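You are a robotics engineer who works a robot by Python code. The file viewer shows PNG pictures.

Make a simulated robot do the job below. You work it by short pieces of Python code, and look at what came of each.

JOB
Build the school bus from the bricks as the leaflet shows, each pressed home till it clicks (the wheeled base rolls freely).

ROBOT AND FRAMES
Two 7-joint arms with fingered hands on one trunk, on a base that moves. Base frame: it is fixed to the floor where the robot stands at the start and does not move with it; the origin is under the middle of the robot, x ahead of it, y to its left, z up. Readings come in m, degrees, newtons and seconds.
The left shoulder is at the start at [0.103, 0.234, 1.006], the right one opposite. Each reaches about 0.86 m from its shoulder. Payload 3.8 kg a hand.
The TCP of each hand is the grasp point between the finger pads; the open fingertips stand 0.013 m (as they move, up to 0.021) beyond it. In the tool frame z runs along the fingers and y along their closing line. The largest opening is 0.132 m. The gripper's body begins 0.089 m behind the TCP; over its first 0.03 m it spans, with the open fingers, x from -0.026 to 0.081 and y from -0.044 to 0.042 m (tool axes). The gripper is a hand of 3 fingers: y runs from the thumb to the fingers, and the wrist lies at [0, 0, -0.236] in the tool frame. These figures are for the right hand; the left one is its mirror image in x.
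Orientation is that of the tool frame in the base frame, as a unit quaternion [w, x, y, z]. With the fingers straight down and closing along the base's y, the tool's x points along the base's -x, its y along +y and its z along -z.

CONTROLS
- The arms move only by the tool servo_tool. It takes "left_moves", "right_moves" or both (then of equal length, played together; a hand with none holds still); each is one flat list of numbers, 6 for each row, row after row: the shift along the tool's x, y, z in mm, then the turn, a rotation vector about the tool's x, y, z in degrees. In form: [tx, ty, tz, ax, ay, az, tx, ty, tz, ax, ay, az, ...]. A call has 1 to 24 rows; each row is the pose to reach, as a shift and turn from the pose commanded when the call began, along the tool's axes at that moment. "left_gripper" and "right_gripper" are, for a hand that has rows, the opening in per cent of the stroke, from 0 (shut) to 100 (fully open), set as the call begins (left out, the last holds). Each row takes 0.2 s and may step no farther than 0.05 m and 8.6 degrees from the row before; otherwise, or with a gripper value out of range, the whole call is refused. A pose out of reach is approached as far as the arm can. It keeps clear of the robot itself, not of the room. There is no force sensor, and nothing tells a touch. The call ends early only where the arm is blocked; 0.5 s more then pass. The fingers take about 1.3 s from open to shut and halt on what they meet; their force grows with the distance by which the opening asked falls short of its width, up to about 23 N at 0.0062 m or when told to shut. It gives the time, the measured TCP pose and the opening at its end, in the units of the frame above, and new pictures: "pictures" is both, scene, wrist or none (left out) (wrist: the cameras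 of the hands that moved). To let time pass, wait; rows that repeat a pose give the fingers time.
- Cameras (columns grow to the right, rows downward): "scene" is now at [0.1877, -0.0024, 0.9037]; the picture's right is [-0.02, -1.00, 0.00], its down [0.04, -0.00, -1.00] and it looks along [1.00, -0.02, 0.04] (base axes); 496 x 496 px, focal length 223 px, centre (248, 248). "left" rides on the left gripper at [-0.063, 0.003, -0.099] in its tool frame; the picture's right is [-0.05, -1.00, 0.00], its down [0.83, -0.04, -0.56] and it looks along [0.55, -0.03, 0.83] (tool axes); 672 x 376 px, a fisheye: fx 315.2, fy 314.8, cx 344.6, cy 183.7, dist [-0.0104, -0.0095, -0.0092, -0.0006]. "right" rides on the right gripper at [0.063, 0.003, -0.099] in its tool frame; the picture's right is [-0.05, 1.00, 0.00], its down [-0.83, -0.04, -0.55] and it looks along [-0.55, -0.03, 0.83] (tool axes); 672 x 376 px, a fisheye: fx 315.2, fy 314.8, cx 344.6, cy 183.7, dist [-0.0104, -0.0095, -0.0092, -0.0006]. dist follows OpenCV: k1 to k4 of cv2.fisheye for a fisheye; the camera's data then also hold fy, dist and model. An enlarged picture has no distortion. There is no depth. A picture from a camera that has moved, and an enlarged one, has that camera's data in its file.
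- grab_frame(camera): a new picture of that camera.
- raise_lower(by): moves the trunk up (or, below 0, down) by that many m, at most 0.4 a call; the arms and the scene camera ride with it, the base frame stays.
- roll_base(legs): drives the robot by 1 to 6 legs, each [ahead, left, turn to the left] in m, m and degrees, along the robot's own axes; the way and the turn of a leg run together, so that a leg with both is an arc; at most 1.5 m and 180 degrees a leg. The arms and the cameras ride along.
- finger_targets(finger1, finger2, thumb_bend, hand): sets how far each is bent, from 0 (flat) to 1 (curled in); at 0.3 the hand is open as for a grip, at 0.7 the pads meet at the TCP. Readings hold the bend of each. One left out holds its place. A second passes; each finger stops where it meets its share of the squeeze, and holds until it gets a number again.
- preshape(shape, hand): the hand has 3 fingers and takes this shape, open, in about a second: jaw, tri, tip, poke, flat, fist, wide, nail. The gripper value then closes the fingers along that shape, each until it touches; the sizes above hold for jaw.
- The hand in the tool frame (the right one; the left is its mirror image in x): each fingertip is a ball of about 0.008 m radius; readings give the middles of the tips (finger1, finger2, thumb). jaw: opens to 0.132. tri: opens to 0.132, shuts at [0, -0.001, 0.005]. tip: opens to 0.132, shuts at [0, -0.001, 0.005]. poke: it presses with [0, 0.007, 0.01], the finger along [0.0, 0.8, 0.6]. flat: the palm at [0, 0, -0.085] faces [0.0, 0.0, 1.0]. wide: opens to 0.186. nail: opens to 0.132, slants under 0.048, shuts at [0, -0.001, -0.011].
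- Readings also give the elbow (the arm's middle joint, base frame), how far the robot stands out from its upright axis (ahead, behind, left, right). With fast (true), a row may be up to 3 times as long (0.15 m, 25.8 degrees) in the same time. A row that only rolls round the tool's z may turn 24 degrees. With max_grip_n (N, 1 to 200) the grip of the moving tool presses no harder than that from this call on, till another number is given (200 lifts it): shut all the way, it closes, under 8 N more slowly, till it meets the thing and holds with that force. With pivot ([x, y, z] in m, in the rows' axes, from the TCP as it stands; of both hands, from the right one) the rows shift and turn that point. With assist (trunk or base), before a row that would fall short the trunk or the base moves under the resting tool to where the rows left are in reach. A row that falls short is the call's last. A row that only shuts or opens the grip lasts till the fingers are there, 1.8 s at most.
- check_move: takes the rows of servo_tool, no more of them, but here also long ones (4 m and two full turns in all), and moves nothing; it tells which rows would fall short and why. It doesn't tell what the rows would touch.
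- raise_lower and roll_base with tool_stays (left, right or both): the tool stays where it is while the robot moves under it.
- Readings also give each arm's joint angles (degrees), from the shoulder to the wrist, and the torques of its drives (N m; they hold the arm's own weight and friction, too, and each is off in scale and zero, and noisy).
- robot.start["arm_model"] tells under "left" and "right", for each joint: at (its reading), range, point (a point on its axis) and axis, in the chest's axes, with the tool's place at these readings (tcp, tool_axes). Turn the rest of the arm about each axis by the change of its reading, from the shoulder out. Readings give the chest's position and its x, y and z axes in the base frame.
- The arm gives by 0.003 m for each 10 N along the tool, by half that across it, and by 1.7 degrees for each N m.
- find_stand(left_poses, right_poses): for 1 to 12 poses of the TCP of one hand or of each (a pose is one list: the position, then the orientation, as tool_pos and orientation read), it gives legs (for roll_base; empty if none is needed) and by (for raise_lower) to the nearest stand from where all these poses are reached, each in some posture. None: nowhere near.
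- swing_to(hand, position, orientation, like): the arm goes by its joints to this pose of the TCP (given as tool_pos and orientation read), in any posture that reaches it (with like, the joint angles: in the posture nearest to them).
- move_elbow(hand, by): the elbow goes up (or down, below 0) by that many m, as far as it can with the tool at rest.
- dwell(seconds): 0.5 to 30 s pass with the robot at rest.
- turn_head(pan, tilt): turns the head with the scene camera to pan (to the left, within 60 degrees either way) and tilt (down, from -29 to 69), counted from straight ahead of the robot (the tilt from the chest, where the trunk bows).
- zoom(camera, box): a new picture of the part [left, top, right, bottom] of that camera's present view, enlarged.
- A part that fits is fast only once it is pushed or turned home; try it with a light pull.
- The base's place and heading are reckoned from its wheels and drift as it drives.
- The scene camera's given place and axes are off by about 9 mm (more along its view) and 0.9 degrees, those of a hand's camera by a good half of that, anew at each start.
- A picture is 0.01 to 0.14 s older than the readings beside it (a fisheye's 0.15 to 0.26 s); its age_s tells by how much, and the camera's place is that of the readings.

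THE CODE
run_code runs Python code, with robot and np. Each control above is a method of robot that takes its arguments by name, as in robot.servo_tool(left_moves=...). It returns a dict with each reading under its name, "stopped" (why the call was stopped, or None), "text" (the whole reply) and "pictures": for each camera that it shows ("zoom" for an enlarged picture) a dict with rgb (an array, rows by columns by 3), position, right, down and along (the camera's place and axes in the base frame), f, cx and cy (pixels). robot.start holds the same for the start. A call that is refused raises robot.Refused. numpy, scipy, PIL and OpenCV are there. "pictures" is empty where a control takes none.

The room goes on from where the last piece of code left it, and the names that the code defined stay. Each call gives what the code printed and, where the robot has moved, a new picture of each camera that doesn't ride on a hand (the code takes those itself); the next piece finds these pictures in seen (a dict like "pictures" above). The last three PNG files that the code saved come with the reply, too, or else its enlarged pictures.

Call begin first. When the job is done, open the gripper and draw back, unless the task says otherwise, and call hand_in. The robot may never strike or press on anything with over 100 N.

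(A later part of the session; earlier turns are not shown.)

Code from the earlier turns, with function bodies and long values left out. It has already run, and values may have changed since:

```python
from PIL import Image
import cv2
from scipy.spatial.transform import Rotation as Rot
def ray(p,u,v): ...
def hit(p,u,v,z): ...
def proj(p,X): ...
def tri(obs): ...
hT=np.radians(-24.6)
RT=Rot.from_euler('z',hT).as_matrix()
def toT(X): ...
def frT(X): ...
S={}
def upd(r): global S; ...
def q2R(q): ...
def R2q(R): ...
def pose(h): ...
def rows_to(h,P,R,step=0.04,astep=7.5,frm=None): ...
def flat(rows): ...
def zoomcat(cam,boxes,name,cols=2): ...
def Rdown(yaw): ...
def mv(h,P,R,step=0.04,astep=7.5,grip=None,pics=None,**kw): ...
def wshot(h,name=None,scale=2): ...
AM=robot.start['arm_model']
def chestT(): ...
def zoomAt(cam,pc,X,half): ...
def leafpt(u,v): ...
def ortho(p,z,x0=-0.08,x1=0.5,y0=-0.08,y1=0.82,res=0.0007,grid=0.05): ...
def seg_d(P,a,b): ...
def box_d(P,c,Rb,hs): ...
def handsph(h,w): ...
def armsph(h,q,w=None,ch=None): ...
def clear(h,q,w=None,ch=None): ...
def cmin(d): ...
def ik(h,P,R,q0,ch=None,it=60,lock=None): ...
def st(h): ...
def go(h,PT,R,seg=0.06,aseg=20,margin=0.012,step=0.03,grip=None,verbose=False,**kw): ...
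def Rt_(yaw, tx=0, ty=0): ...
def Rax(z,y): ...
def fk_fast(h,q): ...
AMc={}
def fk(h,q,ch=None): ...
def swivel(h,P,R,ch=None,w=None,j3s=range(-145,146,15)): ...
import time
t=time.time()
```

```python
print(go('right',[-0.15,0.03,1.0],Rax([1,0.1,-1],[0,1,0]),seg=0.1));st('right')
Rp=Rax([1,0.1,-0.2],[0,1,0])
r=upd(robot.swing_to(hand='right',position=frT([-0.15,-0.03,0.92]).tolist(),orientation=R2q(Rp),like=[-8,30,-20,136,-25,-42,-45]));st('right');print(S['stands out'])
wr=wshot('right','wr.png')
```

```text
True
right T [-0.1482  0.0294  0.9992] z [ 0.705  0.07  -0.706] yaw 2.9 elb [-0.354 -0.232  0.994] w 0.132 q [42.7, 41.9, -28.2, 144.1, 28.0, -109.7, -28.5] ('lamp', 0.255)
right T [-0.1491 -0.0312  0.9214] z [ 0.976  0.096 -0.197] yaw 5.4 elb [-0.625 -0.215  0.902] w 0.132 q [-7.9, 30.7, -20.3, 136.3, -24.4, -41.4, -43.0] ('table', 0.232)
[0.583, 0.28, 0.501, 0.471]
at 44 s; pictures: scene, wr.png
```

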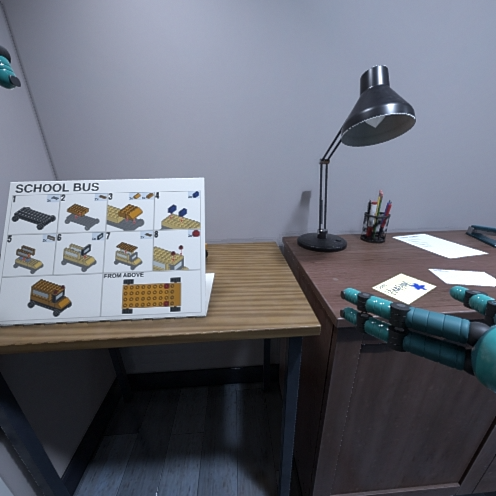

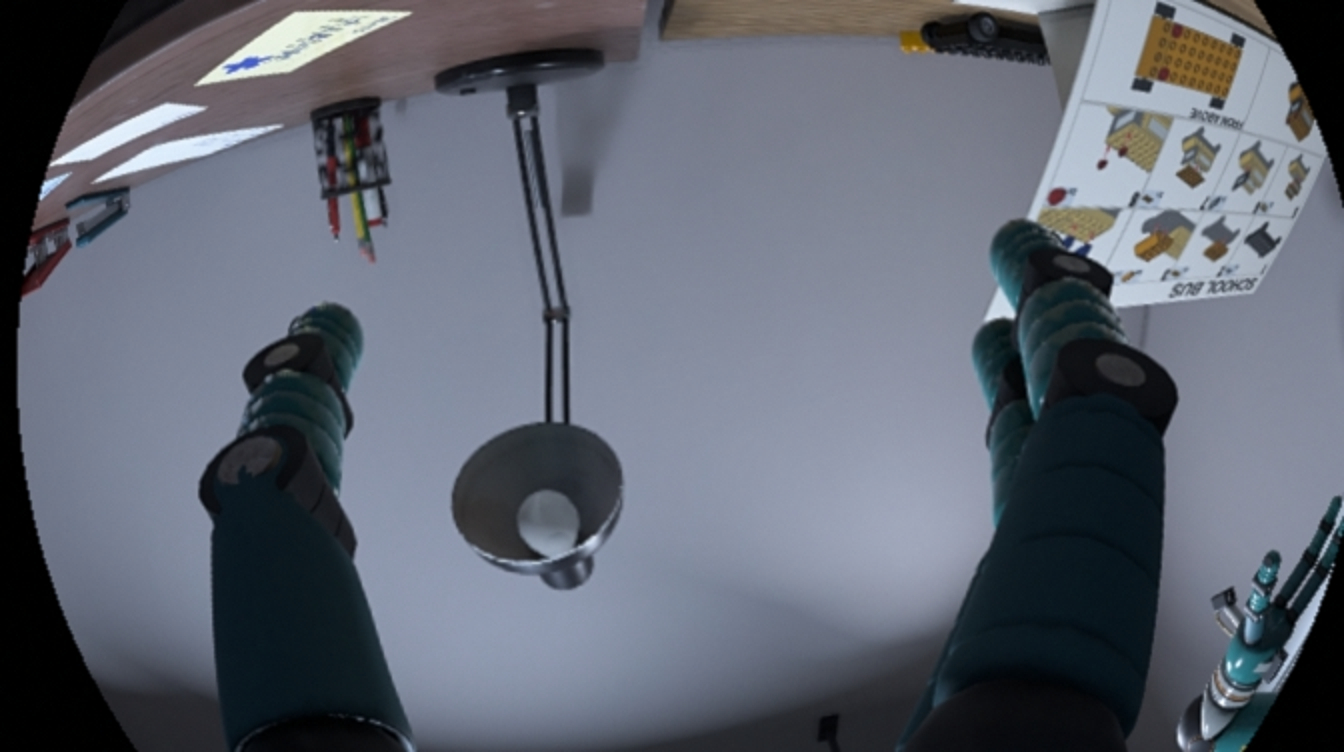

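```python
z=robot.zoom(camera='right',box=[570,235,671,375])['pictures']['zoom'];Image.fromarray(z['rgb']).save('lh.png')
print(go('right',[-0.2,0.0,0.88],Rax([0.3,1,0],[0,0,1]),seg=0.1,aseg=30));st('right')
wr=wshot('right','wr.png');print(RT.T@wr['along'],toT(wr['position']))
```

```text
True
right T [-0.1996  0.0006  0.8806] z [ 0.286  0.958 -0.001] yaw -86.0 elb [-0.438 -0.344  1.097] w 0.132 q [38.6, 75.0, -78.0, 98.6, 24.9, 51.9, 28.0] ('table', 0.147)
[ 0.7711  0.6359 -0.0319] [-0.2886 -0.0777  0.8836]
at 49 s; pictures: scene, lh.png, wr.png
```

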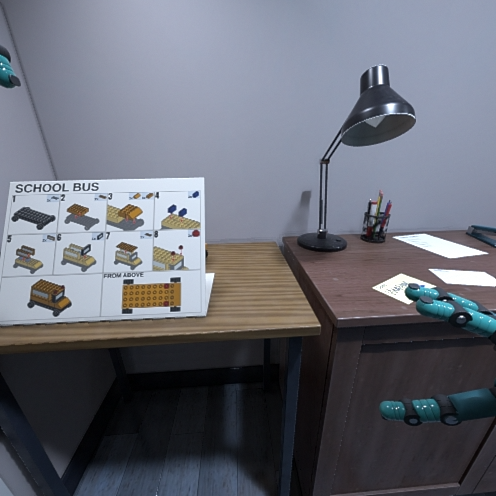

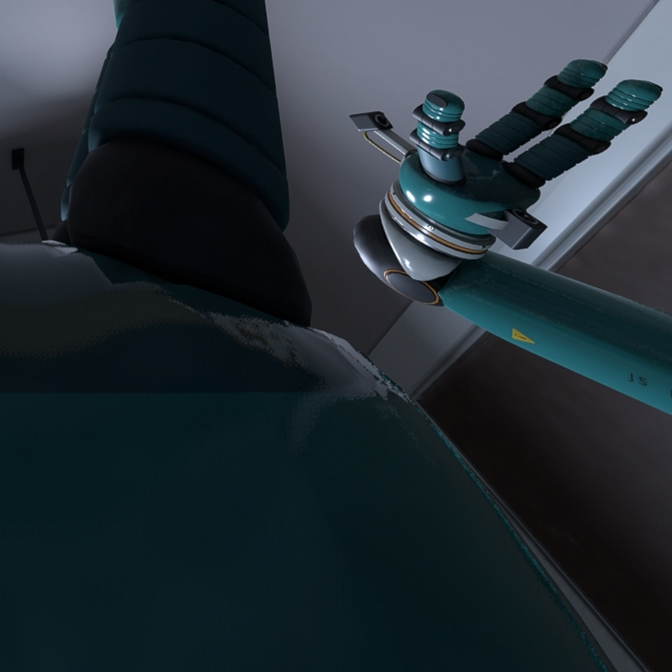

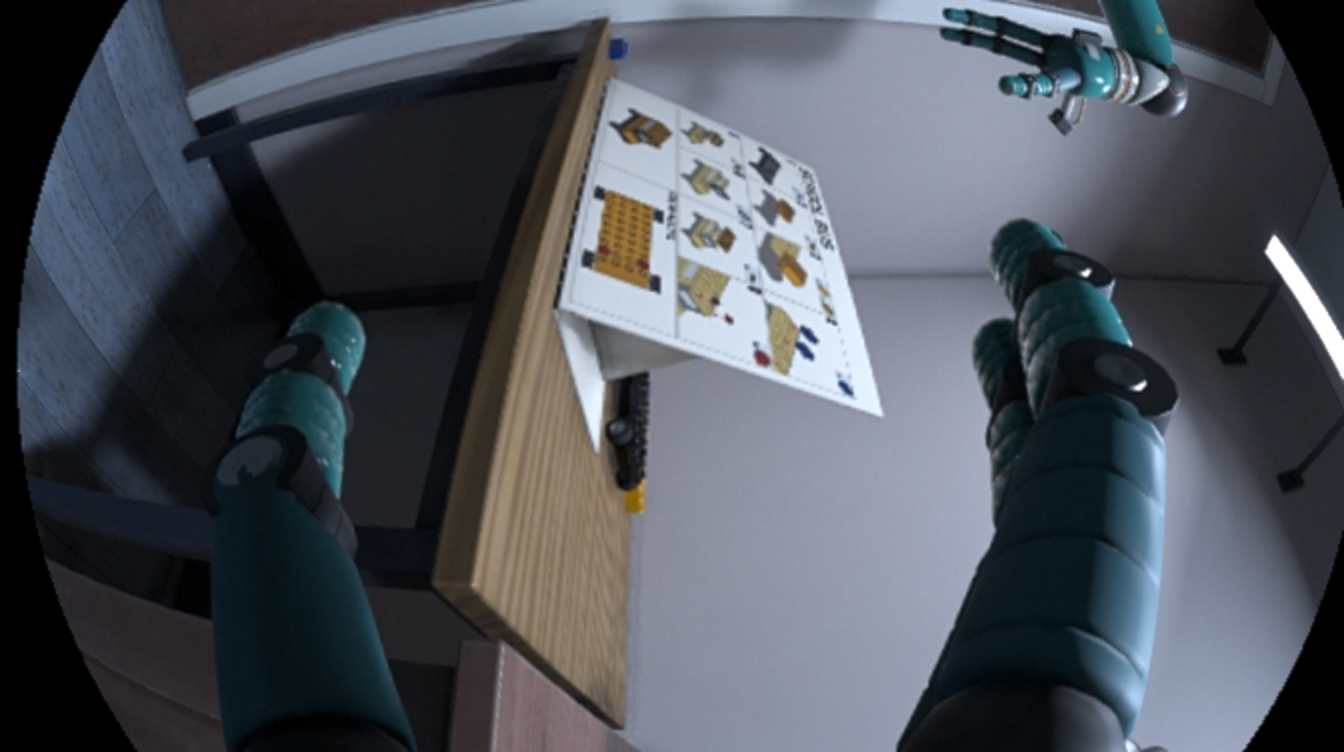

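```python
def roll(h,deg,grip=None):
    n=int(np.ceil(abs(deg)/20));rows=[[0,0,0,0,0,deg*i/n] for i in range(1,n+1)]
    return upd(robot.servo_tool(**{h+'_moves':flat(rows)}))
roll('right',20);st('right')
```

```text
right T [-0.2009  0.0009  0.8812] z [0.288 0.958 0.001] yaw -106.9 elb [-0.427 -0.342  1.105] w 0.132 q [42.5, 75.5, -83.4, 98.9, 28.5, 53.0, 45.2] ('table', 0.142)
at 50 s; pictures: scene
```

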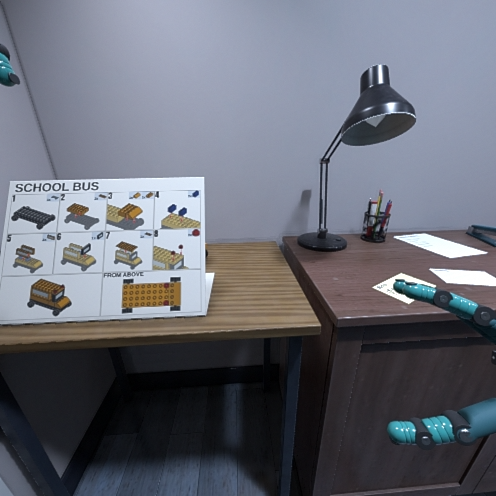

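```python
roll('right',-200);st('right')
print(go('right',[-0.27,0.0,0.88],Rax([0,1,0],[0,0,-1]),seg=0.1,aseg=30));st('right')
wr=wshot('right');print(RT.T@wr['along'],toT(wr['position']))
rx,ry=toT([*S['robot x, y, heading'][:2],0])[:2]
im=cv2.resize(wr['rgb'],None,fx=2,fy=2,interpolation=cv2.INTER_CUBIC)
for dx in (0.05,0.1,0.15,0.2):
    for zz in np.arange(0.5,1.21,0.1):
        u,v=proj(wr,frT([rx+dx,ry,zz]))[0]*2;cv2.circle(im,(int(u),int(v)),4,(255,0,0) if abs(zz-0.8)>0.01 else (255,255,0),-1)
Image.fromarray(im).save('wr.png')
```

```text
right T [-0.1986  0.0035  0.8801] z [ 0.287  0.958 -0.003] yaw -142.3 elb [-0.516 -0.33   1.009] w 0.132 q [10.8, 61.5, -33.6, 98.0, -14.9, 49.0, -120.3] ('table', 0.149)
True
right T [-0.2701 -0.0021  0.8789] z [ 0.005  1.    -0.002] yaw 120.6 elb [-0.51 -0.34  1.03] w 0.132 q [12.3, 65.4, -38.5, 96.6, -18.2, 64.9, -120.1] ('table', 0.181)
[-0.5517  0.8335  0.0305] [-0.2098 -0.1034  0.8747]
at 53 s; pictures: scene, wr.png
```

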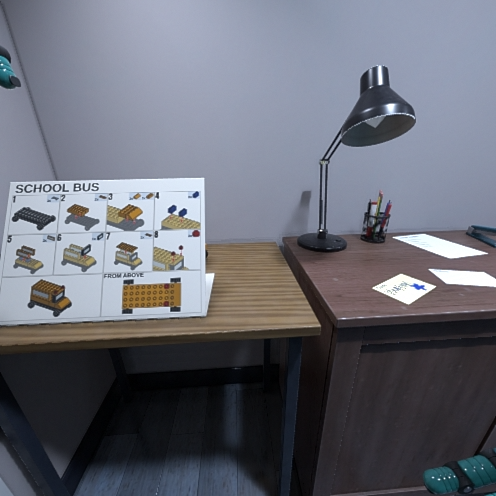

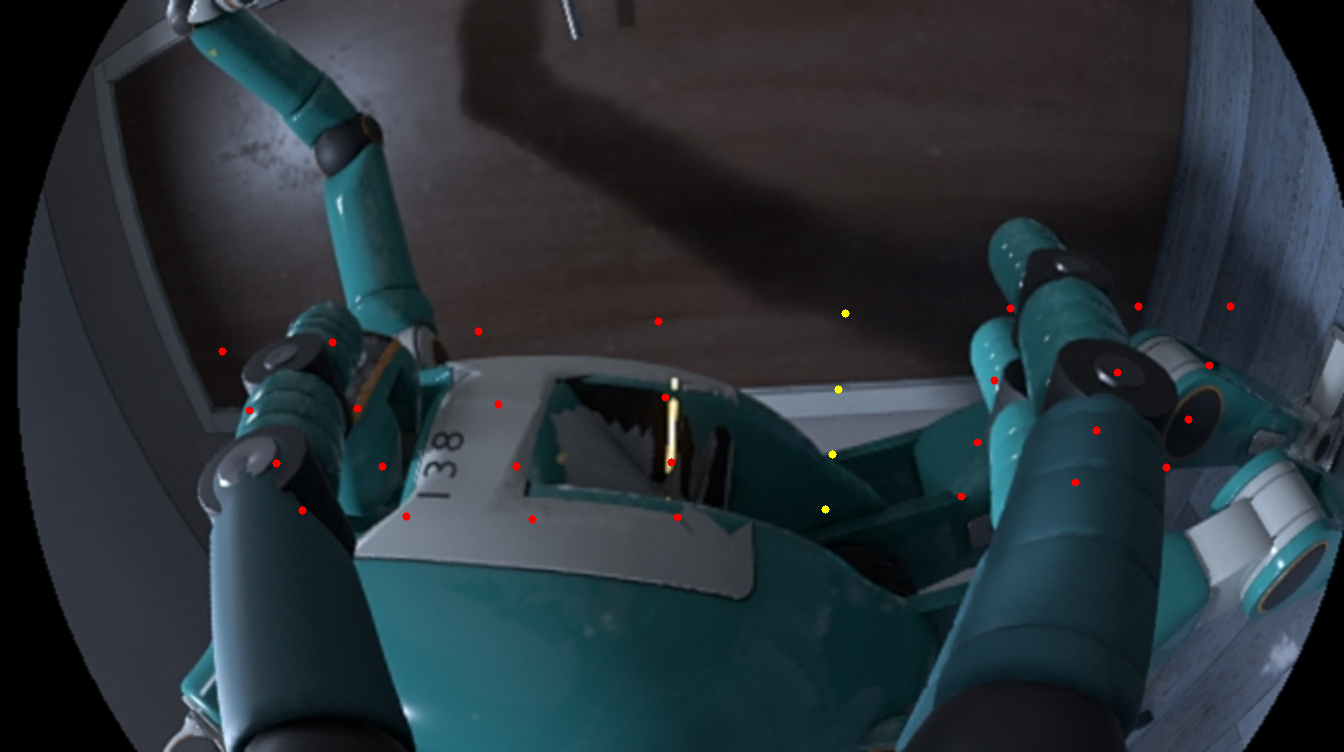

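```python
Rp=Rax([1,0.35,-0.15],[0,-1,0]);print(RT.T@Rp)
for o in swivel('right',frT([-0.17,0.02,0.92]),Rp,j3s=range(-45,20,15)): print(o)
```

```text
[[ 0.1483  0.3235  0.9345]
 [ 0.     -0.945   0.3271]
 [ 0.9889 -0.0485 -0.1402]]
(array([  7.,  57., -45., 136., 135.,  44.,  -3.]), array([-0.539, -0.315,  0.985]), ('table', 0.242))
(array([ -5.,  44., -30., 136., -32., -33., 154.]), array([-0.6  , -0.27 ,  0.937]), ('table', 0.242))
(array([ -5.,  44., -30., 136., 148.,  33., -26.]), array([-0.6  , -0.27 ,  0.937]), ('table', 0.242))
(array([-14.,  21., -15., 135.,   6., -26., 102.]), array([-0.661, -0.167,  0.889]), ('table', 0.242))
(array([-18.,  -8.,   0., 135.,  42., -41.,  48.]), array([-0.676, -0.009,  0.877]), ('table', 0.242))
(array([ -18.,   -8.,    0.,  135., -138.,   41., -132.]), array([-0.676, -0.009,  0.877]), ('table', 0.242))
at 53 s; pictures: none, as the robot has not moved
```

```python
print(go('right',[-0.2,0.0,0.9],Rax([0.5,1,0],[0,0,-1]),seg=0.1,aseg=30))
r=upd(robot.swing_to(hand='right',position=frT([-0.17,0.02,0.92]).tolist(),orientation=R2q(Rp),like=[-12,28,-20,135,-8,-27,120]));st('right');print(S['stands out'])
def robT(): return toT([*S['robot x, y, heading'][:2],0])[:2]
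def chAt(x,y):
    c,Rc=chestT();d=np.array([x,y])-robT();return c+RT@[d[0],d[1],0],Rc
for name,PT,R,w in [('bus',[0.30,0.34,0.84],Rt_(0),0.11),('bus90',[0.30,0.34,0.84],Rt_(90),0.06),('2x6w',[0.215,0.705,0.805],Rt_(0,-5,10),0.05),('winw',[0.39,0.70,0.825],Rt_(0,10,10),0.04)]:
  for (x,y) in [(-0.16,0.2),(-0.16,0.27)]:
    print(name,x,y)
    for o in swivel('left',frT(PT),R,ch=chAt(x,y),w=w,j3s=range(-145,-50,20)): print('  ',o)
```

```text
(array([ 84.,  48., -85.,  95.,  85., -73., 154.]), array([0.15 , 0.583, 1.164]), ('leaf', 0.028))
   (array([  70.,   45.,  -65.,   95., -106.,   87.,  -28.]), array([0.134, 0.588, 1.099]), ('leaf', -0.019))
   (array([ 70.,  45., -65.,  95.,  74., -87., 152.]), array([0.134, 0.588, 1.099]), ('leaf', -0.019))
bus -0.16 0.27
   (array([ 124.,   18., -145.,   88.,  150.,  -31.,  132.]), array([0.16 , 0.448, 1.317]), ('leaf', 0.068))
   (array([ 124.,   18., -145.,   88.,  -30.,   31.,  -47.]), array([0.16 , 0.448, 1.317]), ('leaf', 0.068))
   (array([ 113.,   30., -125.,   89.,  117.,  -45.,  153.]), array([0.176, 0.522, 1.279]), ('leaf', 0.068))
   (array([ 113.,   30., -125.,   89.,  -63.,   45.,  -27.]), array([0.176, 0.522, 1.279]), ('leaf', 0.068))
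   (array([ 100.,   37., -105.,   89.,   99.,  -60.,  159.]), array([0.179, 0.571, 1.222]), ('leaf', 0.058))
   (array([ 100.,   37., -105.,   89.,  -81.,   60.,  -21.]), array([0.179, 0.571, 1.222]), ('leaf', 0.058))
   (array([ 86.,  38., -85.,  89., -95.,  75., -21.]), array([0.171, 0.597, 1.157]), ('leaf', 0.029))
   (array([ 86.,  38., -85.,  89.,  85., -75., 159.]), array([0.171, 0.597, 1.157]), ('leaf', 0.029))
   (array([  73.,   34.,  -65.,   89., -108.,   90.,  -24.]), array([0.154, 0.601, 1.087]), ('leaf', -0.029))
   (array([ 73.,  34., -65.,  89.,  72., -90., 156.]), array([0.154, 0.601, 1.087]), ('leaf', -0.029))
bus90 -0.16 0.2
   (array([ 122.,   30., -145.,   94.,  -41.,   31.,   43.]), array([0.163, 0.443, 1.321]), ('leaf', 0.06))
   (array([ 122.,   30., -145.,   94.,  138.,  -30., -137.]), array([0.163, 0.443, 1.321]), ('leaf', 0.06))
   (array([ 111.,   41., -125.,   94.,  -69.,   45.,   60.]), array([0.166, 0.514, 1.279]), ('leaf', 0.06))
   (array([ 111.,   41., -125.,   94.,  111.,  -45., -120.]), array([0.166, 0.514, 1.279]), ('leaf', 0.06))
   (array([  98.,   47., -105.,   95.,  -84.,   59.,   64.]), array([0.161, 0.559, 1.225]), ('leaf', 0.055))
   (array([  98.,   47., -105.,   95.,   96.,  -59., -116.]), array([0.161, 0.559, 1.225]), ('leaf', 0.055))
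   (array([ 84.,  48., -85.,  95., -95.,  73.,  64.]), array([0.15 , 0.583, 1.164]), ('leaf', 0.027))
   (array([  84.,   48.,  -85.,   95.,   85.,  -73., -116.]), array([0.15 , 0.583, 1.164]), ('leaf', 0.028))
   (array([  70.,   45.,  -65.,   95.,   74.,  -87., -118.]), array([0.134, 0.588, 1.099]), ('leaf', -0.019))
   (array([  70.,   45.,  -65.,   95., -106.,   87.,   62.]), array([0.134, 0.588, 1.099]), ('leaf', -0.019))
bus90 -0.16 0.27
   (array([ 124.,   18., -145.,   88.,  150.,  -31., -138.]), array([0.16 , 0.448, 1.317]), ('leaf', 0.06))
   (array([ 124.,   18., -145.,   88.,  -30.,   31.,   42.]), array([0.16 , 0.448, 1.317]), ('leaf', 0.06))
   (array([ 113.,   30., -125.,   89.,  -63.,   45.,   63.]), array([0.176, 0.522, 1.279]), ('leaf', 0.06))
   (array([ 113.,   30., -125.,   89.,  117.,  -45., -117.]), array([0.176, 0.522, 1.279]), ('leaf', 0.06))
   (array([ 100.,   37., -105.,   89.,  -81.,   60.,   69.]), array([0.179, 0.571, 1.222]), ('leaf', 0.058))
   (array([ 100.,   37., -105.,   89.,   99.,  -60., -111.]), array([0.179, 0.571, 1.222]), ('leaf', 0.058))
   (array([  86.,   38.,  -85.,   89.,   85.,  -75., -111.]), array([0.171, 0.597, 1.157]), ('leaf', 0.029))
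   (array([ 86.,  38., -85.,  89., -95.,  75.,  69.]), array([0.171, 0.597, 1.157]), ('leaf', 0.029))
   (array([  73.,   34.,  -65.,   89.,   72.,  -90., -114.]), array([0.154, 0.601, 1.087]), ('leaf', -0.029))
   (array([  73.,   34.,  -65.,   89., -108.,   90.,   66.]), array([0.154, 0.601, 1.087]), ('leaf', -0.029))
2x6w -0.16 0.2
   (array([ 106.,   76., -145.,   94.,  104.,  -42.,  114.]), array([0.057, 0.683, 1.276]), ('leaf', -0.008))
   (array([ 106.,   76., -145.,   94.,  -76.,   42.,  -66.]), array([0.057, 0.683, 1.276]), ('leaf', -0.008))
   (array([  93.,   82., -125.,   94.,   95.,  -52.,  117.]), array([0.029, 0.709, 1.248]), ('leaf', -0.012))
   (array([  93.,   82., -125.,   94.,  -85.,   52.,  -63.]), array([0.029, 0.709, 1.248]), ('leaf', -0.012))
   (array([  79.,   85., -105.,   95.,   89.,  -59.,  117.]), array([0.009, 0.725, 1.222]), ('frame', -0.032))
   (array([  79.,   85., -105.,   95.,  -91.,   59.,  -63.]), array([0.009, 0.725, 1.222]), ('frame', -0.032))
   (array([ 65.,  86., -85.,  95.,  84., -66., 117.]), array([-0.008,  0.735,  1.195]), ('frame', -0.043))
   (array([ 65.,  86., -85.,  95., -96.,  66., -63.]), array([-0.008,  0.735,  1.195]), ('frame', -0.043))
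   (array([ 50.,  84., -65.,  95.,  79., -73., 116.]), array([-0.023,  0.741,  1.166]), ('frame', -0.049))
   (array([  50.,   84.,  -65.,   95., -101.,   73.,  -64.]), array([-0.023,  0.741,  1.166]), ('frame', -0.049))
2x6w -0.16 0.27
   (array([ 109.,   70., -145.,  102.,   99.,  -42.,  129.]), array([0.081, 0.729, 1.284]), ('left', -0.027))
   (array([ 109.,   70., -145.,  102.,  -81.,   42.,  -51.]), array([0.081, 0.729, 1.284]), ('left', -0.027))
   (array([  96.,   77., -125.,  102.,   90.,  -53.,  131.]), array([0.052, 0.763, 1.251]), ('left', -0.061))
   (array([  96.,   77., -125.,  102.,  -90.,   53.,  -49.]), array([0.052, 0.763, 1.251]), ('left', -0.061))
   (array([  82.,   81., -105.,  103.,   85.,  -62.,  130.]), array([0.031, 0.783, 1.22 ]), ('left', -0.081))
   (array([  82.,   81., -105.,  103.,  -95.,   62.,  -50.]), array([0.031, 0.783, 1.22 ]), ('left', -0.081))
   (array([ 67.,  82., -85., 103.,  80., -70., 129.]), array([0.013, 0.795, 1.188]), ('left', -0.093))
   (array([  67.,   82.,  -85.,  103., -100.,   70.,  -51.]), array([0.013, 0.795, 1.188]), ('left', -0.093))
   (array([ 52.,  80., -65., 103.,  76., -78., 127.]), array([-0.004,  0.801,  1.152]), ('left', -0.099))
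   (array([  52.,   80.,  -65.,  103., -104.,   78.,  -53.]), array([-0.004,  0.801,  1.152]), ('left', -0.099))
winw -0.16 0.2
   (array([ 102.,   58., -145.,   65.,  130.,  -35.,   96.]), array([0.124, 0.62 , 1.247]), ('back', 0.014))
   (array([ 102.,   58., -145.,   65.,  -50.,   35.,  -84.]), array([0.124, 0.62 , 1.247]), ('back', 0.014))
   (array([  94.,   65., -125.,   65.,  111.,  -43.,  104.]), array([0.104, 0.65 , 1.225]), ('back', 0.014))
   (array([  94.,   65., -125.,   65.,  -69.,   43.,  -76.]), array([0.104, 0.65 , 1.225]), ('back', 0.014))
   (array([  84.,   68., -105.,   66.,   97.,  -51.,  107.]), array([0.088, 0.67 , 1.198]), ('back', 0.014))
   (array([  84.,   68., -105.,   66.,  -83.,   51.,  -73.]), array([0.088, 0.67 , 1.198]), ('back', 0.014))
   (array([ 73.,  69., -85.,  66.,  86., -59., 107.]), array([0.074, 0.682, 1.168]), ('back', 0.014))
   (array([ 73.,  69., -85.,  66., -94.,  59., -73.]), array([0.074, 0.682, 1.168]), ('back', 0.014))
   (array([ 63.,  67., -65.,  66.,  75., -67., 105.]), array([0.062, 0.686, 1.134]), ('leaf', -0.002))
   (array([  63.,   67.,  -65.,   66., -105.,   67.,  -75.]), array([0.062, 0.686, 1.134]), ('leaf', -0.003))
winw -0.16 0.27
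   (array([ 106.,   54., -145.,   74.,  120.,  -34.,  113.]), array([0.136, 0.666, 1.264]), ('back', 0.014))
   (array([ 106.,   54., -145.,   74.,  -60.,   34.,  -67.]), array([0.136, 0.666, 1.264]), ('back', 0.014))
   (array([  97.,   62., -125.,   74.,  102.,  -44.,  119.]), array([0.117, 0.703, 1.237]), ('left', -0.001))
   (array([  97.,   62., -125.,   74.,  -78.,   44.,  -61.]), array([0.117, 0.703, 1.237]), ('left', -0.001))
   (array([  87.,   65., -105.,   75.,   90.,  -53.,  121.]), array([0.1  , 0.727, 1.204]), ('left', -0.025))
   (array([  87.,   65., -105.,   75.,  -90.,   53.,  -59.]), array([0.1  , 0.727, 1.204]), ('left', -0.025))
   (array([ 75.,  66., -85.,  75.,  80., -62., 120.]), array([0.085, 0.741, 1.169]), ('left', -0.039))
   (array([  75.,   66.,  -85.,   75., -100.,   62.,  -60.]), array([0.085, 0.741, 1.169]), ('left', -0.039))
   (array([ 64.,  64., -65.,  75.,  70., -71., 117.]), array([0.073, 0.746, 1.129]), ('left', -0.044))
   (array([  64.,   64.,  -65.,   75., -110.,   71.,  -63.]), array([0.073, 0.746, 1.129]), ('left', -0.044))
at 60 s; pictures: scene
```

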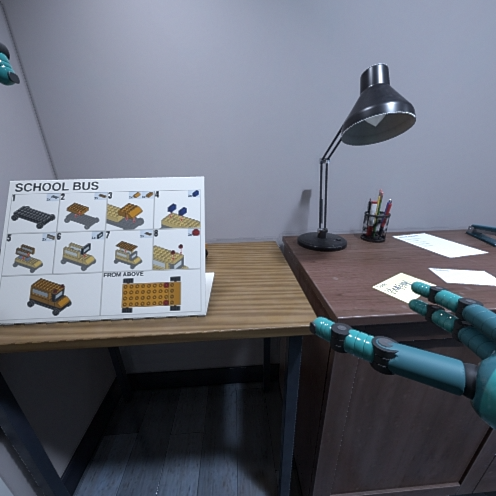

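```python
st('left');st('right');print(robT(),S['robot x, y, heading'])
ch=chAt(-0.16,0.19)
for h in('left','right'): print({k:round(float(v),3) for k,v in clear(h,S[h+'_joint angles'],ch=ch).items()})
def drive(x,y):
    hd=np.radians(S['robot x, y, heading'][2]);d=RT[:2,:2]@(np.array([x,y])-robT())
    a=d[0]*np.cos(hd)+d[1]*np.sin(hd);l=-d[0]*np.sin(hd)+d[1]*np.cos(hd)
    r=upd(robot.roll_base(legs=[[float(a),float(l),0]]));print('at',robT(),S['robot x, y, heading'][2]);return r
drive(-0.22,0.19);st('left');st('right')
wl=wshot('left','wl.png')
```

```text
left T [-0.081   0.4635  1.1609] z [ 0.001  0.006 -1.   ] yaw 0.6 elb [-0.319  0.625  1.308] w 0.132 q [107.3, 67.7, -71.6, 81.5, -73.3, 105.9, -49.8] ('left', 0.081)
right T [-0.1699  0.0202  0.921 ] z [ 0.933  0.331 -0.139] yaw -160.9 elb [-0.65  -0.192  0.895] w 0.132 q [-12.2, 26.6, -17.5, 135.8, -3.5, -26.2, 114.6] ('table', 0.244)
[-0.5714  0.1862] [0.343, 0.2172, -24.1]
{'back': 0.056, 'left': 0.077, 'frame': 0.095, 'handle': 0.208, 'leaf': 0.164, 'lamp': 0.461, 'table': 0.351}
{'back': 0.191, 'left': 0.667, 'frame': 0.693, 'handle': 0.685, 'leaf': 0.159, 'lamp': 0.059, 'table': 0.061}
STOPPED: stopped in leg 1: the robot was blocked (the scanner: something stands in the base's way); the commanded pose is now the measured one
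at [-0.2377  0.1899] -24.2
left T [0.2568 0.4665 1.16  ] z [ 0.001  0.006 -1.   ] yaw 0.6 elb [0.018 0.626 1.306] w 0.132 q [107.3, 67.7, -71.6, 81.5, -73.3, 105.9, -49.8] ('frame', 0.068)
right T [0.1666 0.0243 0.9199] z [ 0.934  0.329 -0.136] yaw -160.9 elb [-0.311 -0.189  0.895] w 0.132 q [-12.1, 26.6, -17.5, 135.8, -3.5, -26.2, 114.5] ('table', 0.06)
at 67 s; pictures: scene, wl.png
```

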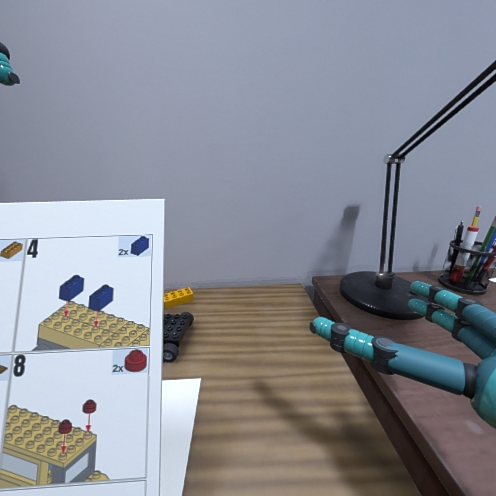

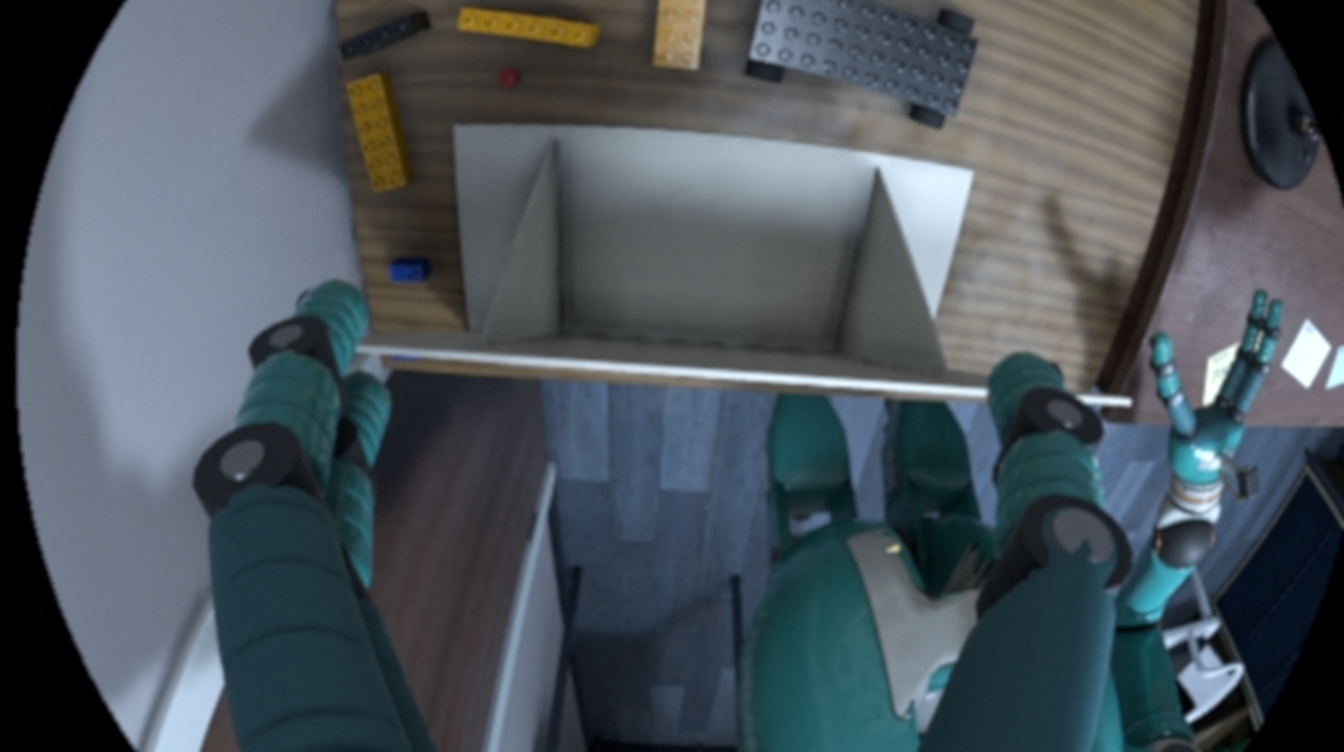

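```python
print(S['text'])
for PT in ([0.39,0.70,0.83],[0.41,0.48,0.80],[0.41,0.30,0.81],[0.30,0.34,0.84]):
    try: print(PT,robot.find_stand(left_poses=[[*frT(PT).tolist(),*R2q(Rt_(0))]])['text'])
    except Exception as e: print(e)
```

```text
time: 66.8
left_tool_pos: [1.2127, 0.1273, 1.16]
left_orientation: [0.001, 0.208, 0.978, 0.003]
left_width: 0.132
left_shape: jaw
left_bend: [0.3, 0.3, 0.3]
left_fingertips: [[-0.0116, 0.0738, 0.0053], [0.0118, 0.0739, 0.0042], [-0.0004, -0.0752, 0.0041]]
left_joint angles: [107.3, 67.7, -71.6, 81.5, -73.3, 105.9, -49.8]
left_joint torques: [12.57, 3.29, 7.32, -1.78, -0.04, -0.01, -0.04]
left_elbow: [1.0621, 0.3713, 1.3063]
right_tool_pos: [0.9466, -0.2373, 0.9199]
right_orientation: [0.014, 0.752, -0.052, 0.657]
right_width: 0.132
right_shape: jaw
right_bend: [0.3, 0.3, 0.3]
right_fingertips: [[0.0118, 0.074, 0.0049], [-0.0116, 0.0742, 0.0051], [-0.0005, -0.0755, 0.0039]]
right_joint angles: [-12.1, 26.6, -17.5, 135.8, -3.5, -26.2, 114.5]
right_joint torques: [2.93, 2.41, 2.01, 6.49, -0.05, 0.9, 0.07]
right_elbow: [0.424, -0.2325, 0.8951]
trunk travel left (down, up): [-0.477, 0.004]
robot x, y, heading: [0.6479, 0.0816, -24.2]
stands out: [0.583, 0.28, 0.502, 0.447]
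chest position: [0.6357, 0.087, 1.1801]
chest axes: [[0.9034, -0.4041, -0.1437], [0.4083, 0.9128, 0.0], [0.1311, -0.0587, 0.9896]]
head pan, tilt: [-4.9, 19.9]
stopped in leg 1: the robot was blocked (the scanner: something stands in the base's way); the commanded pose is now the measured one
[0.39, 0.7, 0.83] legs: [[0.15, 0.15, 0.0]]
by: 0.0
[0.41, 0.48, 0.8] legs: [[0.075, 0.15, 0.0]]
by: -0.1
[0.41, 0.3, 0.81] legs: [[0.15, 0.15, 0.0]]
by: -0.1
[0.3, 0.34, 0.84] legs: []
by: -0.1
at 67 s; pictures: scene
```

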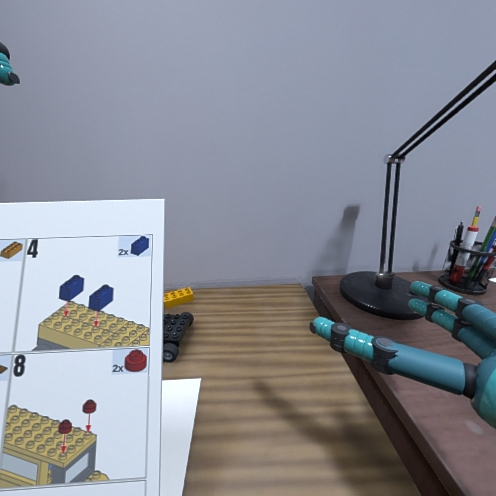

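```python
def robH(): return S['robot x, y, heading'][2]-np.degrees(hT)
def chAt(x,y,hd=None):
    c,Rc=chestT();r0=frT([*robT(),0]);Rz=Rot.from_euler('z',0 if hd is None else hd-robH(),degrees=True).as_matrix()
    return frT([x,y,0])+Rz@(c-r0),Rz@Rc
def drive(x,y,hd=None,margin=0.015):
    hd=robH() if hd is None else hd
    x0,y0=robT();h0=robH()
    for (xx,yy,hh) in [(x0,y0,h0+(hd-h0)*t) for t in np.linspace(0,1,5)]+[(x0+(x-x0)*t,y0+(y-y0)*t,hd) for t in np.linspace(0,1,6)]:
        for h in('left','right'):
            c=cmin(clear(h,S[h+'_joint angles'],ch=chAt(xx,yy,hh)))
            if c[1]<margin: print('drive HALT',h,c,xx,yy,hh);return False
    if abs(hd-h0)>0.7: upd(robot.roll_base(legs=[[0,0,float(hd-h0)]]))
    a_=np.radians(S['robot x, y, heading'][2]);d=RT[:2,:2]@(np.array([x,y])-robT())
    a=d[0]*np.cos(a_)+d[1]*np.sin(a_);l=-d[0]*np.sin(a_)+d[1]*np.cos(a_)
    if np.hypot(a,l)>0.003: upd(robot.roll_base(legs=[[float(a),float(l),0]]))
    print('at',robT(),robH());return True
drive(-0.24,0.25,-20)
drive(-0.22,0.255);st('left');st('right')
r=upd(robot.move_elbow(hand='left',by=0.1));st('left')
wl=wshot('left','wl.png')
```

```text
at [-0.2379  0.2524] -20.699999999999996
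at [-0.2234  0.2512] -20.699999999999996
left T [0.3392 0.3326 1.1599] z [-0.     0.006 -1.   ] yaw -20.6 elb [0.176 0.568 1.309] w 0.132 q [107.3, 67.7, -71.6, 81.5, -73.3, 105.9, -49.8] ('back', 0.05)
right T [ 0.0962 -0.0478  0.9197] z [ 0.99  -0.032 -0.14 ] yaw 177.8 elb [-0.432 -0.075  0.897] w 0.132 q [-12.1, 26.6, -17.5, 135.8, -3.5, -26.2, 114.5] ('table', 0.061)
left T [0.3383 0.3313 1.1596] z [-0.     0.006 -1.   ] yaw -20.6 elb [0.126 0.542 1.408] w 0.132 q [136.7, 64.2, -122.7, 80.8, -49.6, 84.6, -61.5] ('back', 0.051)
at 73 s; pictures: scene, wl.png
```

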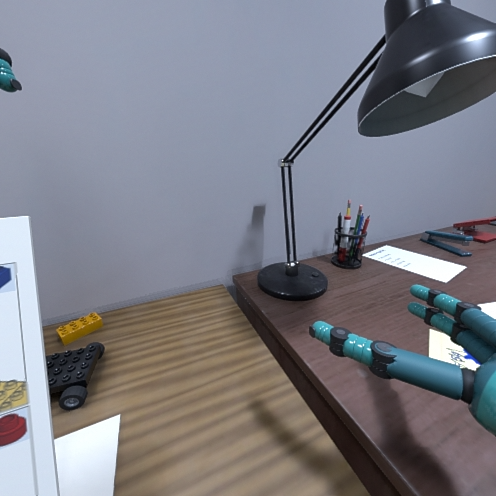

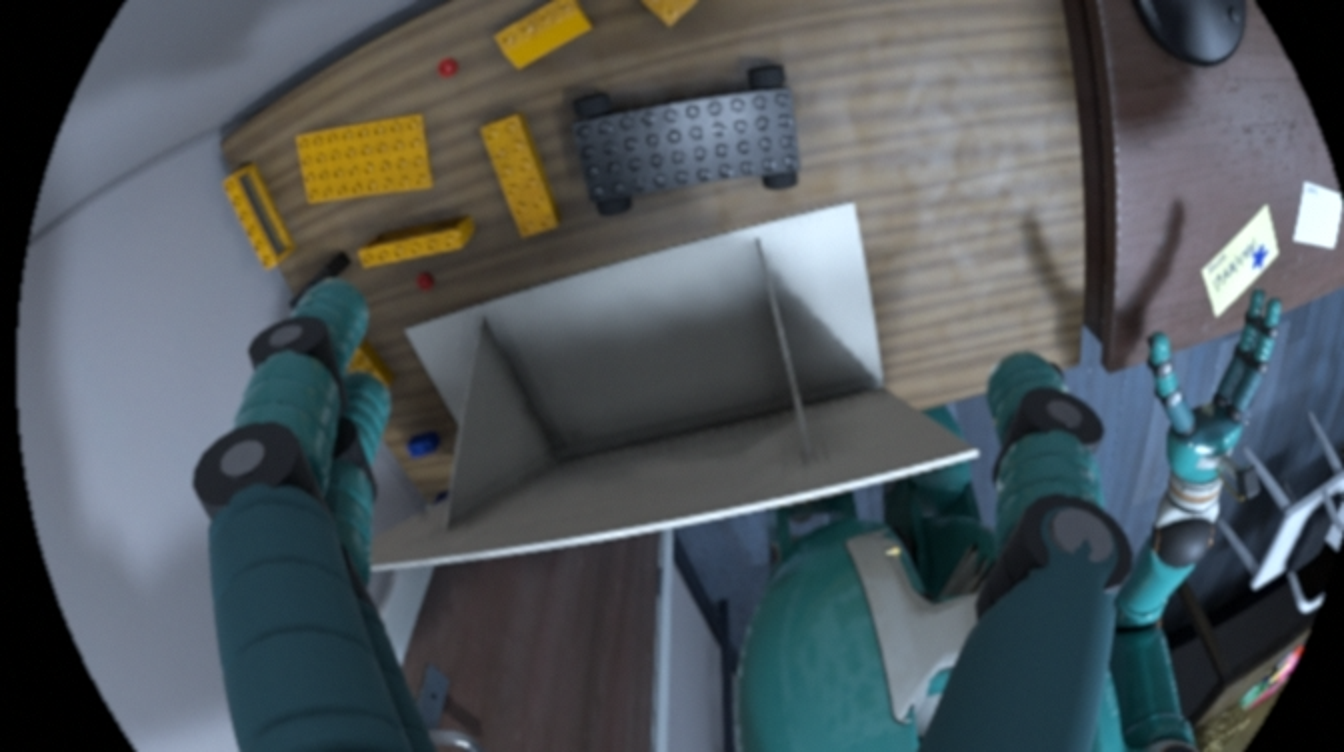

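```python
def campose(h):
    P,R=pose(h);c=CAM0[h];return dict(position=P+R@c['t'],right=R@c['R'][:,0],down=R@c['R'][:,1],along=R@c['R'][:,2],f=315.2,fy=314.8,cx=344.6,cy=183.7,dist=np.array([-0.0104,-0.0095,-0.0092,-0.0006]))
CAM0={}
for h in('left','right'):
    p=wshot(h);P,R=pose(h);CAM0[h]=dict(t=R.T@(p['position']-P),R=R.T@np.array([p['right'],p['down'],p['along']]).T);print(CAM0[h])
def shot(h,XT,half,hz=None):
    hz=half*0.3 if hz is None else hz
    X=frT(np.array(XT)+np.array([[a*half,b*half,c*hz] for a in(-1,0,1) for b in(-1,0,1) for c in(-1,1) if abs(a)+abs(b)<2]))
    uv=proj(campose(h),X);lo=np.maximum(uv.min(0),0);hi=np.minimum(uv.max(0),[671,375])
    z=robot.zoom(camera=h,box=[float(lo[0]),float(lo[1]),float(hi[0]),float(hi[1])])['pictures']['zoom']
    z=dict(z);z['h']=h;z['tcp']=pose(h);z['q']=list(S[h+'_joint angles']);z['tips']=np.array(S[h+'_fingertips']);return z
def montage(ims,name,cols=3,sz=None):
    ims=[i if sz is None else cv2.resize(i,(sz,sz),interpolation=cv2.INTER_AREA if sz<i.shape[0] else cv2.INTER_CUBIC) for i in ims]
    H=max(i.shape[0] for i in ims);W=max(i.shape[1] for i in ims);cols=min(cols,len(ims));rows=(len(ims)+cols-1)//cols
    out=np.zeros((rows*H,cols*W,3),np.uint8)
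    for k,i in enumerate(ims): out[(k//cols)*H:(k//cols)*H+i.shape[0],(k%cols)*W:(k%cols)*W+i.shape[1]]=i
    Image.fromarray(out).save(name)
VL=[]
BC=[0.30,0.345,0.82]
for PT,R in [([0.32,0.34,1.05],Rt_(0)),([0.32,0.34,0.95],Rt_(0)),([0.31,0.34,0.90],Rt_(0,-10,0)),([0.32,0.38,0.93],Rt_(40)),([0.31,0.36,0.93],Rt_(85))]:
    ok=go('left',PT,R);st('left')
    if not ok:break
    robot.dwell(seconds=0.5);upd(robot.dwell(seconds=0.5))
    VL.append(shot('left',BC,0.095,0.01))
montage([v['rgb'] for v in VL],'m.png')
```

```text
{'t': array([-0.0638,  0.0038, -0.0977]), 'R': array([[-0.0508,  0.8311,  0.5538],
       [-0.9987, -0.0416, -0.0291],
       [-0.0013, -0.5546,  0.8322]])}
{'t': array([ 0.063 ,  0.005 , -0.0989]), 'R': array([[-0.0512, -0.8304, -0.5548],
       [ 0.9987, -0.0417, -0.0299],
       [ 0.0017, -0.5556,  0.8314]])}
left T [0.3217 0.3416 1.0487] z [-0.005  0.005 -1.   ] yaw 0.0 elb [0.142 0.564 1.372] w 0.132 q [132.5, 69.0, -125.6, 96.3, -56.7, 70.2, -33.7] ('back', 0.062)
left T [0.3193 0.3391 0.9501] z [ 0.008 -0.    -1.   ] yaw 0.0 elb [0.172 0.555 1.329] w 0.132 q [118.3, 66.1, -123.4, 99.1, -66.0, 58.7, -28.0] ('leaf', 0.053)
left T [0.3116 0.3404 0.9006] z [-0.177 -0.004 -0.984] yaw -0.2 elb [0.19  0.54  1.288] w 0.132 q [108.4, 61.9, -120.0, 89.2, -57.3, 62.5, -38.0] ('back', 0.054)
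left T [0.3195 0.3811 0.9314] z [-0.002  0.003 -1.   ] yaw 40.2 elb [0.161 0.585 1.317] w 0.132 q [115.4, 71.6, -123.8, 100.8, -69.0, 58.1, 9.1] ('leaf', 0.07)
left T [0.3114 0.3588 0.9311] z [-0.002  0.001 -1.   ] yaw 85.0 elb [0.167 0.573 1.319] w 0.132 q [116.4, 69.1, -124.1, 102.1, -68.9, 57.0, 57.3] ('back', 0.079)
at 87 s; pictures: scene
```

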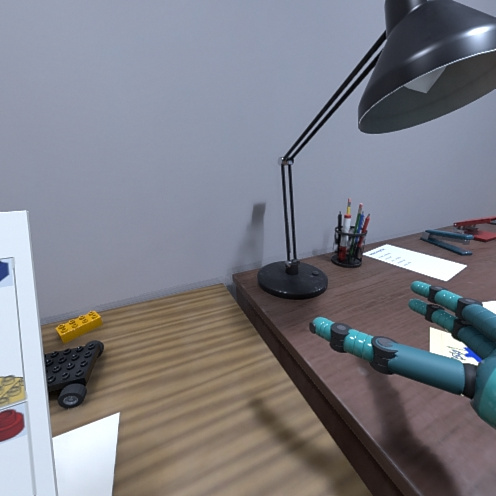

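```python
for v in VL:
    P,R=v['tcp'];print(R.T@(v['position']-P),Rot.from_matrix(CAM0['left']['R'].T@R.T@np.array([v['right'],v['down'],v['along']]).T).as_rotvec(degrees=True),v['f'])
for i in range(3):
    r=upd(robot.dwell(seconds=0.5));print(S['left_tool_pos'],S['left_orientation'],S['left_joint angles'],wshot('left')['position'])
montage([v['rgb'] for v in VL],'m.png',3,500)
```

```text
[-0.063   0.0031 -0.0971] [-0.1324 -0.0194 -0.0265] 995.5
[-0.0638  0.0034 -0.0982] [-0.0207 -0.1363 -0.1043] 706.2
[-0.0619  0.0042 -0.099 ] [-0.066   0.0895 -0.0173] 541.2
[-0.0631  0.0034 -0.0971] [-0.1028 -0.1252 -0.0435] 919.9
[-0.0646  0.0023 -0.0985] [-0.1416 -0.0192 -0.1727] 645.0
[1.2157, 0.008, 0.9295] [0.001, -0.502, 0.865, 0.0] [116.4, 69.1, -124.1, 102.2, -69.0, 56.9, 57.3] [1.2456 0.0652 1.0281]
[1.2158, 0.008, 0.9295] [0.001, -0.502, 0.865, 0.0] [116.4, 69.1, -124.1, 102.2, -69.0, 56.9, 57.3] [1.2456 0.0652 1.0281]
[1.2158, 0.008, 0.9295] [0.001, -0.502, 0.865, 0.0] [116.4, 69.1, -124.1, 102.2, -69.0, 56.9, 57.3] [1.2456 0.0652 1.0281]
at 89 s; pictures: scene, m.png
```

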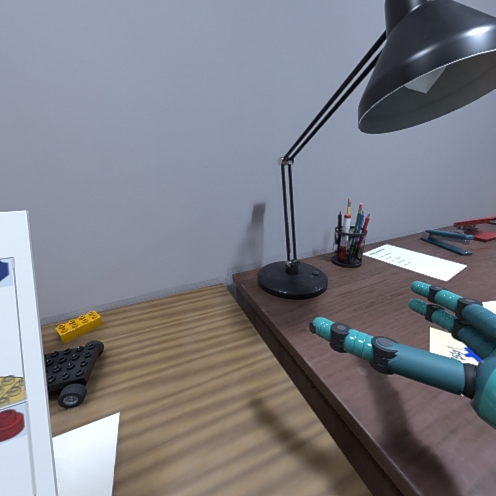

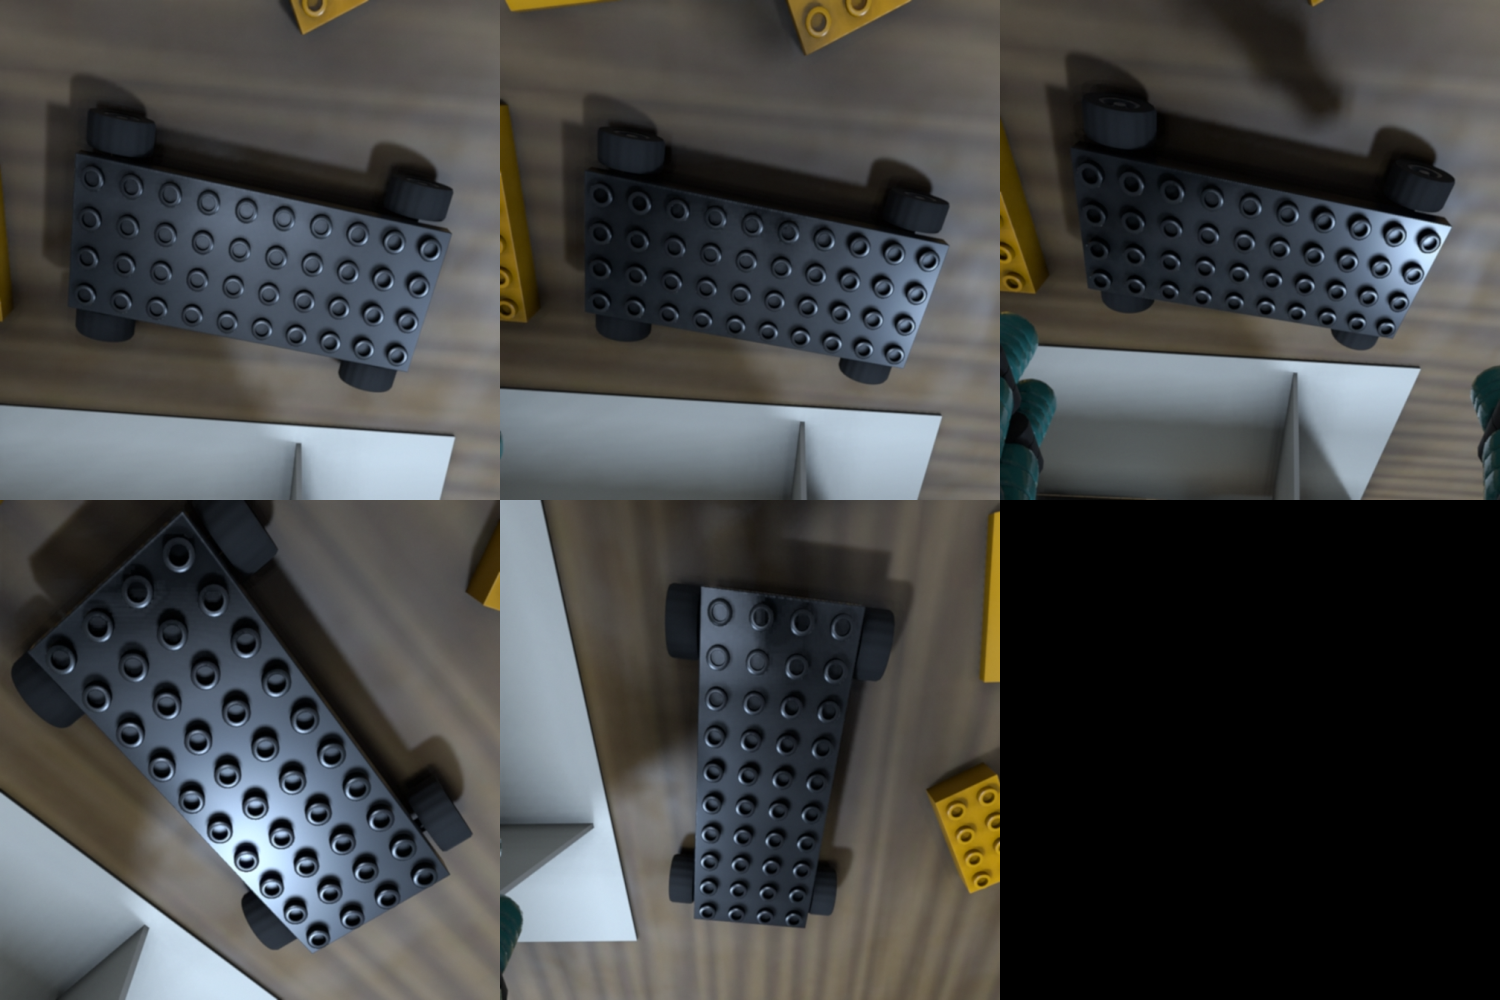

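```python
def settle(t=0.6): return upd(robot.dwell(seconds=t))
for PT,R in [([0.30,0.40,0.92],Rt_(90,0,-15)),([0.31,0.35,0.96],Rt_(135)),([0.31,0.34,0.92],Rt_(175,8,0)),([0.31,0.33,0.97],Rt_(100,0,12)),([0.31,0.33,0.92],Rt_(20,0,0)),([0.32,0.32,0.92],Rt_(-45)),([0.30,0.30,0.92],Rt_(-90,0,5)),([0.31,0.36,1.0],Rt_(-85,0,-15)),([0.31,0.34,0.92],Rt_(-10,0,0))]:
    ok=go('left',PT,R,aseg=25);st('left')
    if not ok:break
    settle()
    VL.append(shot('left',BC,0.105,0.01))
montage([v['rgb'] for v in VL[5:]],'m.png',3,450)
```

```text
left T [0.3001 0.402  0.9219] z [ 0.004 -0.262 -0.965] yaw 90.2 elb [0.127 0.657 1.299] w 0.132 q [110.7, 85.6, -122.5, 107.8, -65.2, 46.6, 47.9] ('left', 0.045)
left T [0.3091 0.3517 0.9603] z [ 0.001 -0.008 -1.   ] yaw 135.1 elb [0.163 0.573 1.335] w 0.132 q [119.5, 69.3, -123.6, 102.0, -66.2, 59.5, 106.8] ('leaf', 0.064)
left T [0.3072 0.3395 0.922 ] z [ 0.138 -0.003 -0.99 ] yaw 175.0 elb [0.169 0.555 1.335] w 0.132 q [119.8, 66.1, -128.5, 109.0, -80.7, 49.3, 161.9] ('leaf', 0.027)
left T [0.3108 0.3298 0.9702] z [-0.002  0.208 -0.978] yaw 99.5 elb [0.18  0.518 1.326] w 0.132 q [116.9, 59.3, -117.2, 95.6, -69.4, 73.4, 78.5] ('leaf', 0.066)
left T [0.3096 0.3295 0.9212] z [-0.001  0.008 -1.   ] yaw 19.7 elb [0.183 0.566 1.287] w 0.132 q [107.1, 67.0, -110.4, 100.3, -74.9, 63.1, -2.2] ('leaf', 0.049)
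left T [0.3221 0.3203 0.9176] z [ 0.     0.002 -1.   ] yaw -45.2 elb [0.187 0.562 1.27 ] w 0.132 q [102.0, 65.5, -103.9, 96.6, -76.8, 66.2, -67.8] ('leaf', 0.076)
left T [0.3002 0.301  0.9172] z [-0.001  0.084 -0.996] yaw -90.0 elb [0.196 0.539 1.269] w 0.132 q [102.5, 61.1, -102.2, 98.3, -79.2, 71.3, -105.4] ('leaf', 0.074)
left T [0.3101 0.3609 1.0017] z [ 0.006 -0.258 -0.966] yaw -85.1 elb [0.131 0.657 1.287] w 0.132 q [102.8, 85.7, -95.9, 105.8, -67.2, 64.4, -119.0] ('left', 0.047)
left T [0.3088 0.3383 0.9187] z [-0.004  0.001 -1.   ] yaw -10.0 elb [0.178 0.58  1.279] w 0.132 q [103.7, 68.9, -106.8, 100.7, -76.6, 64.6, -32.5] ('leaf', 0.047)
at 120 s; pictures: scene, m.png
```

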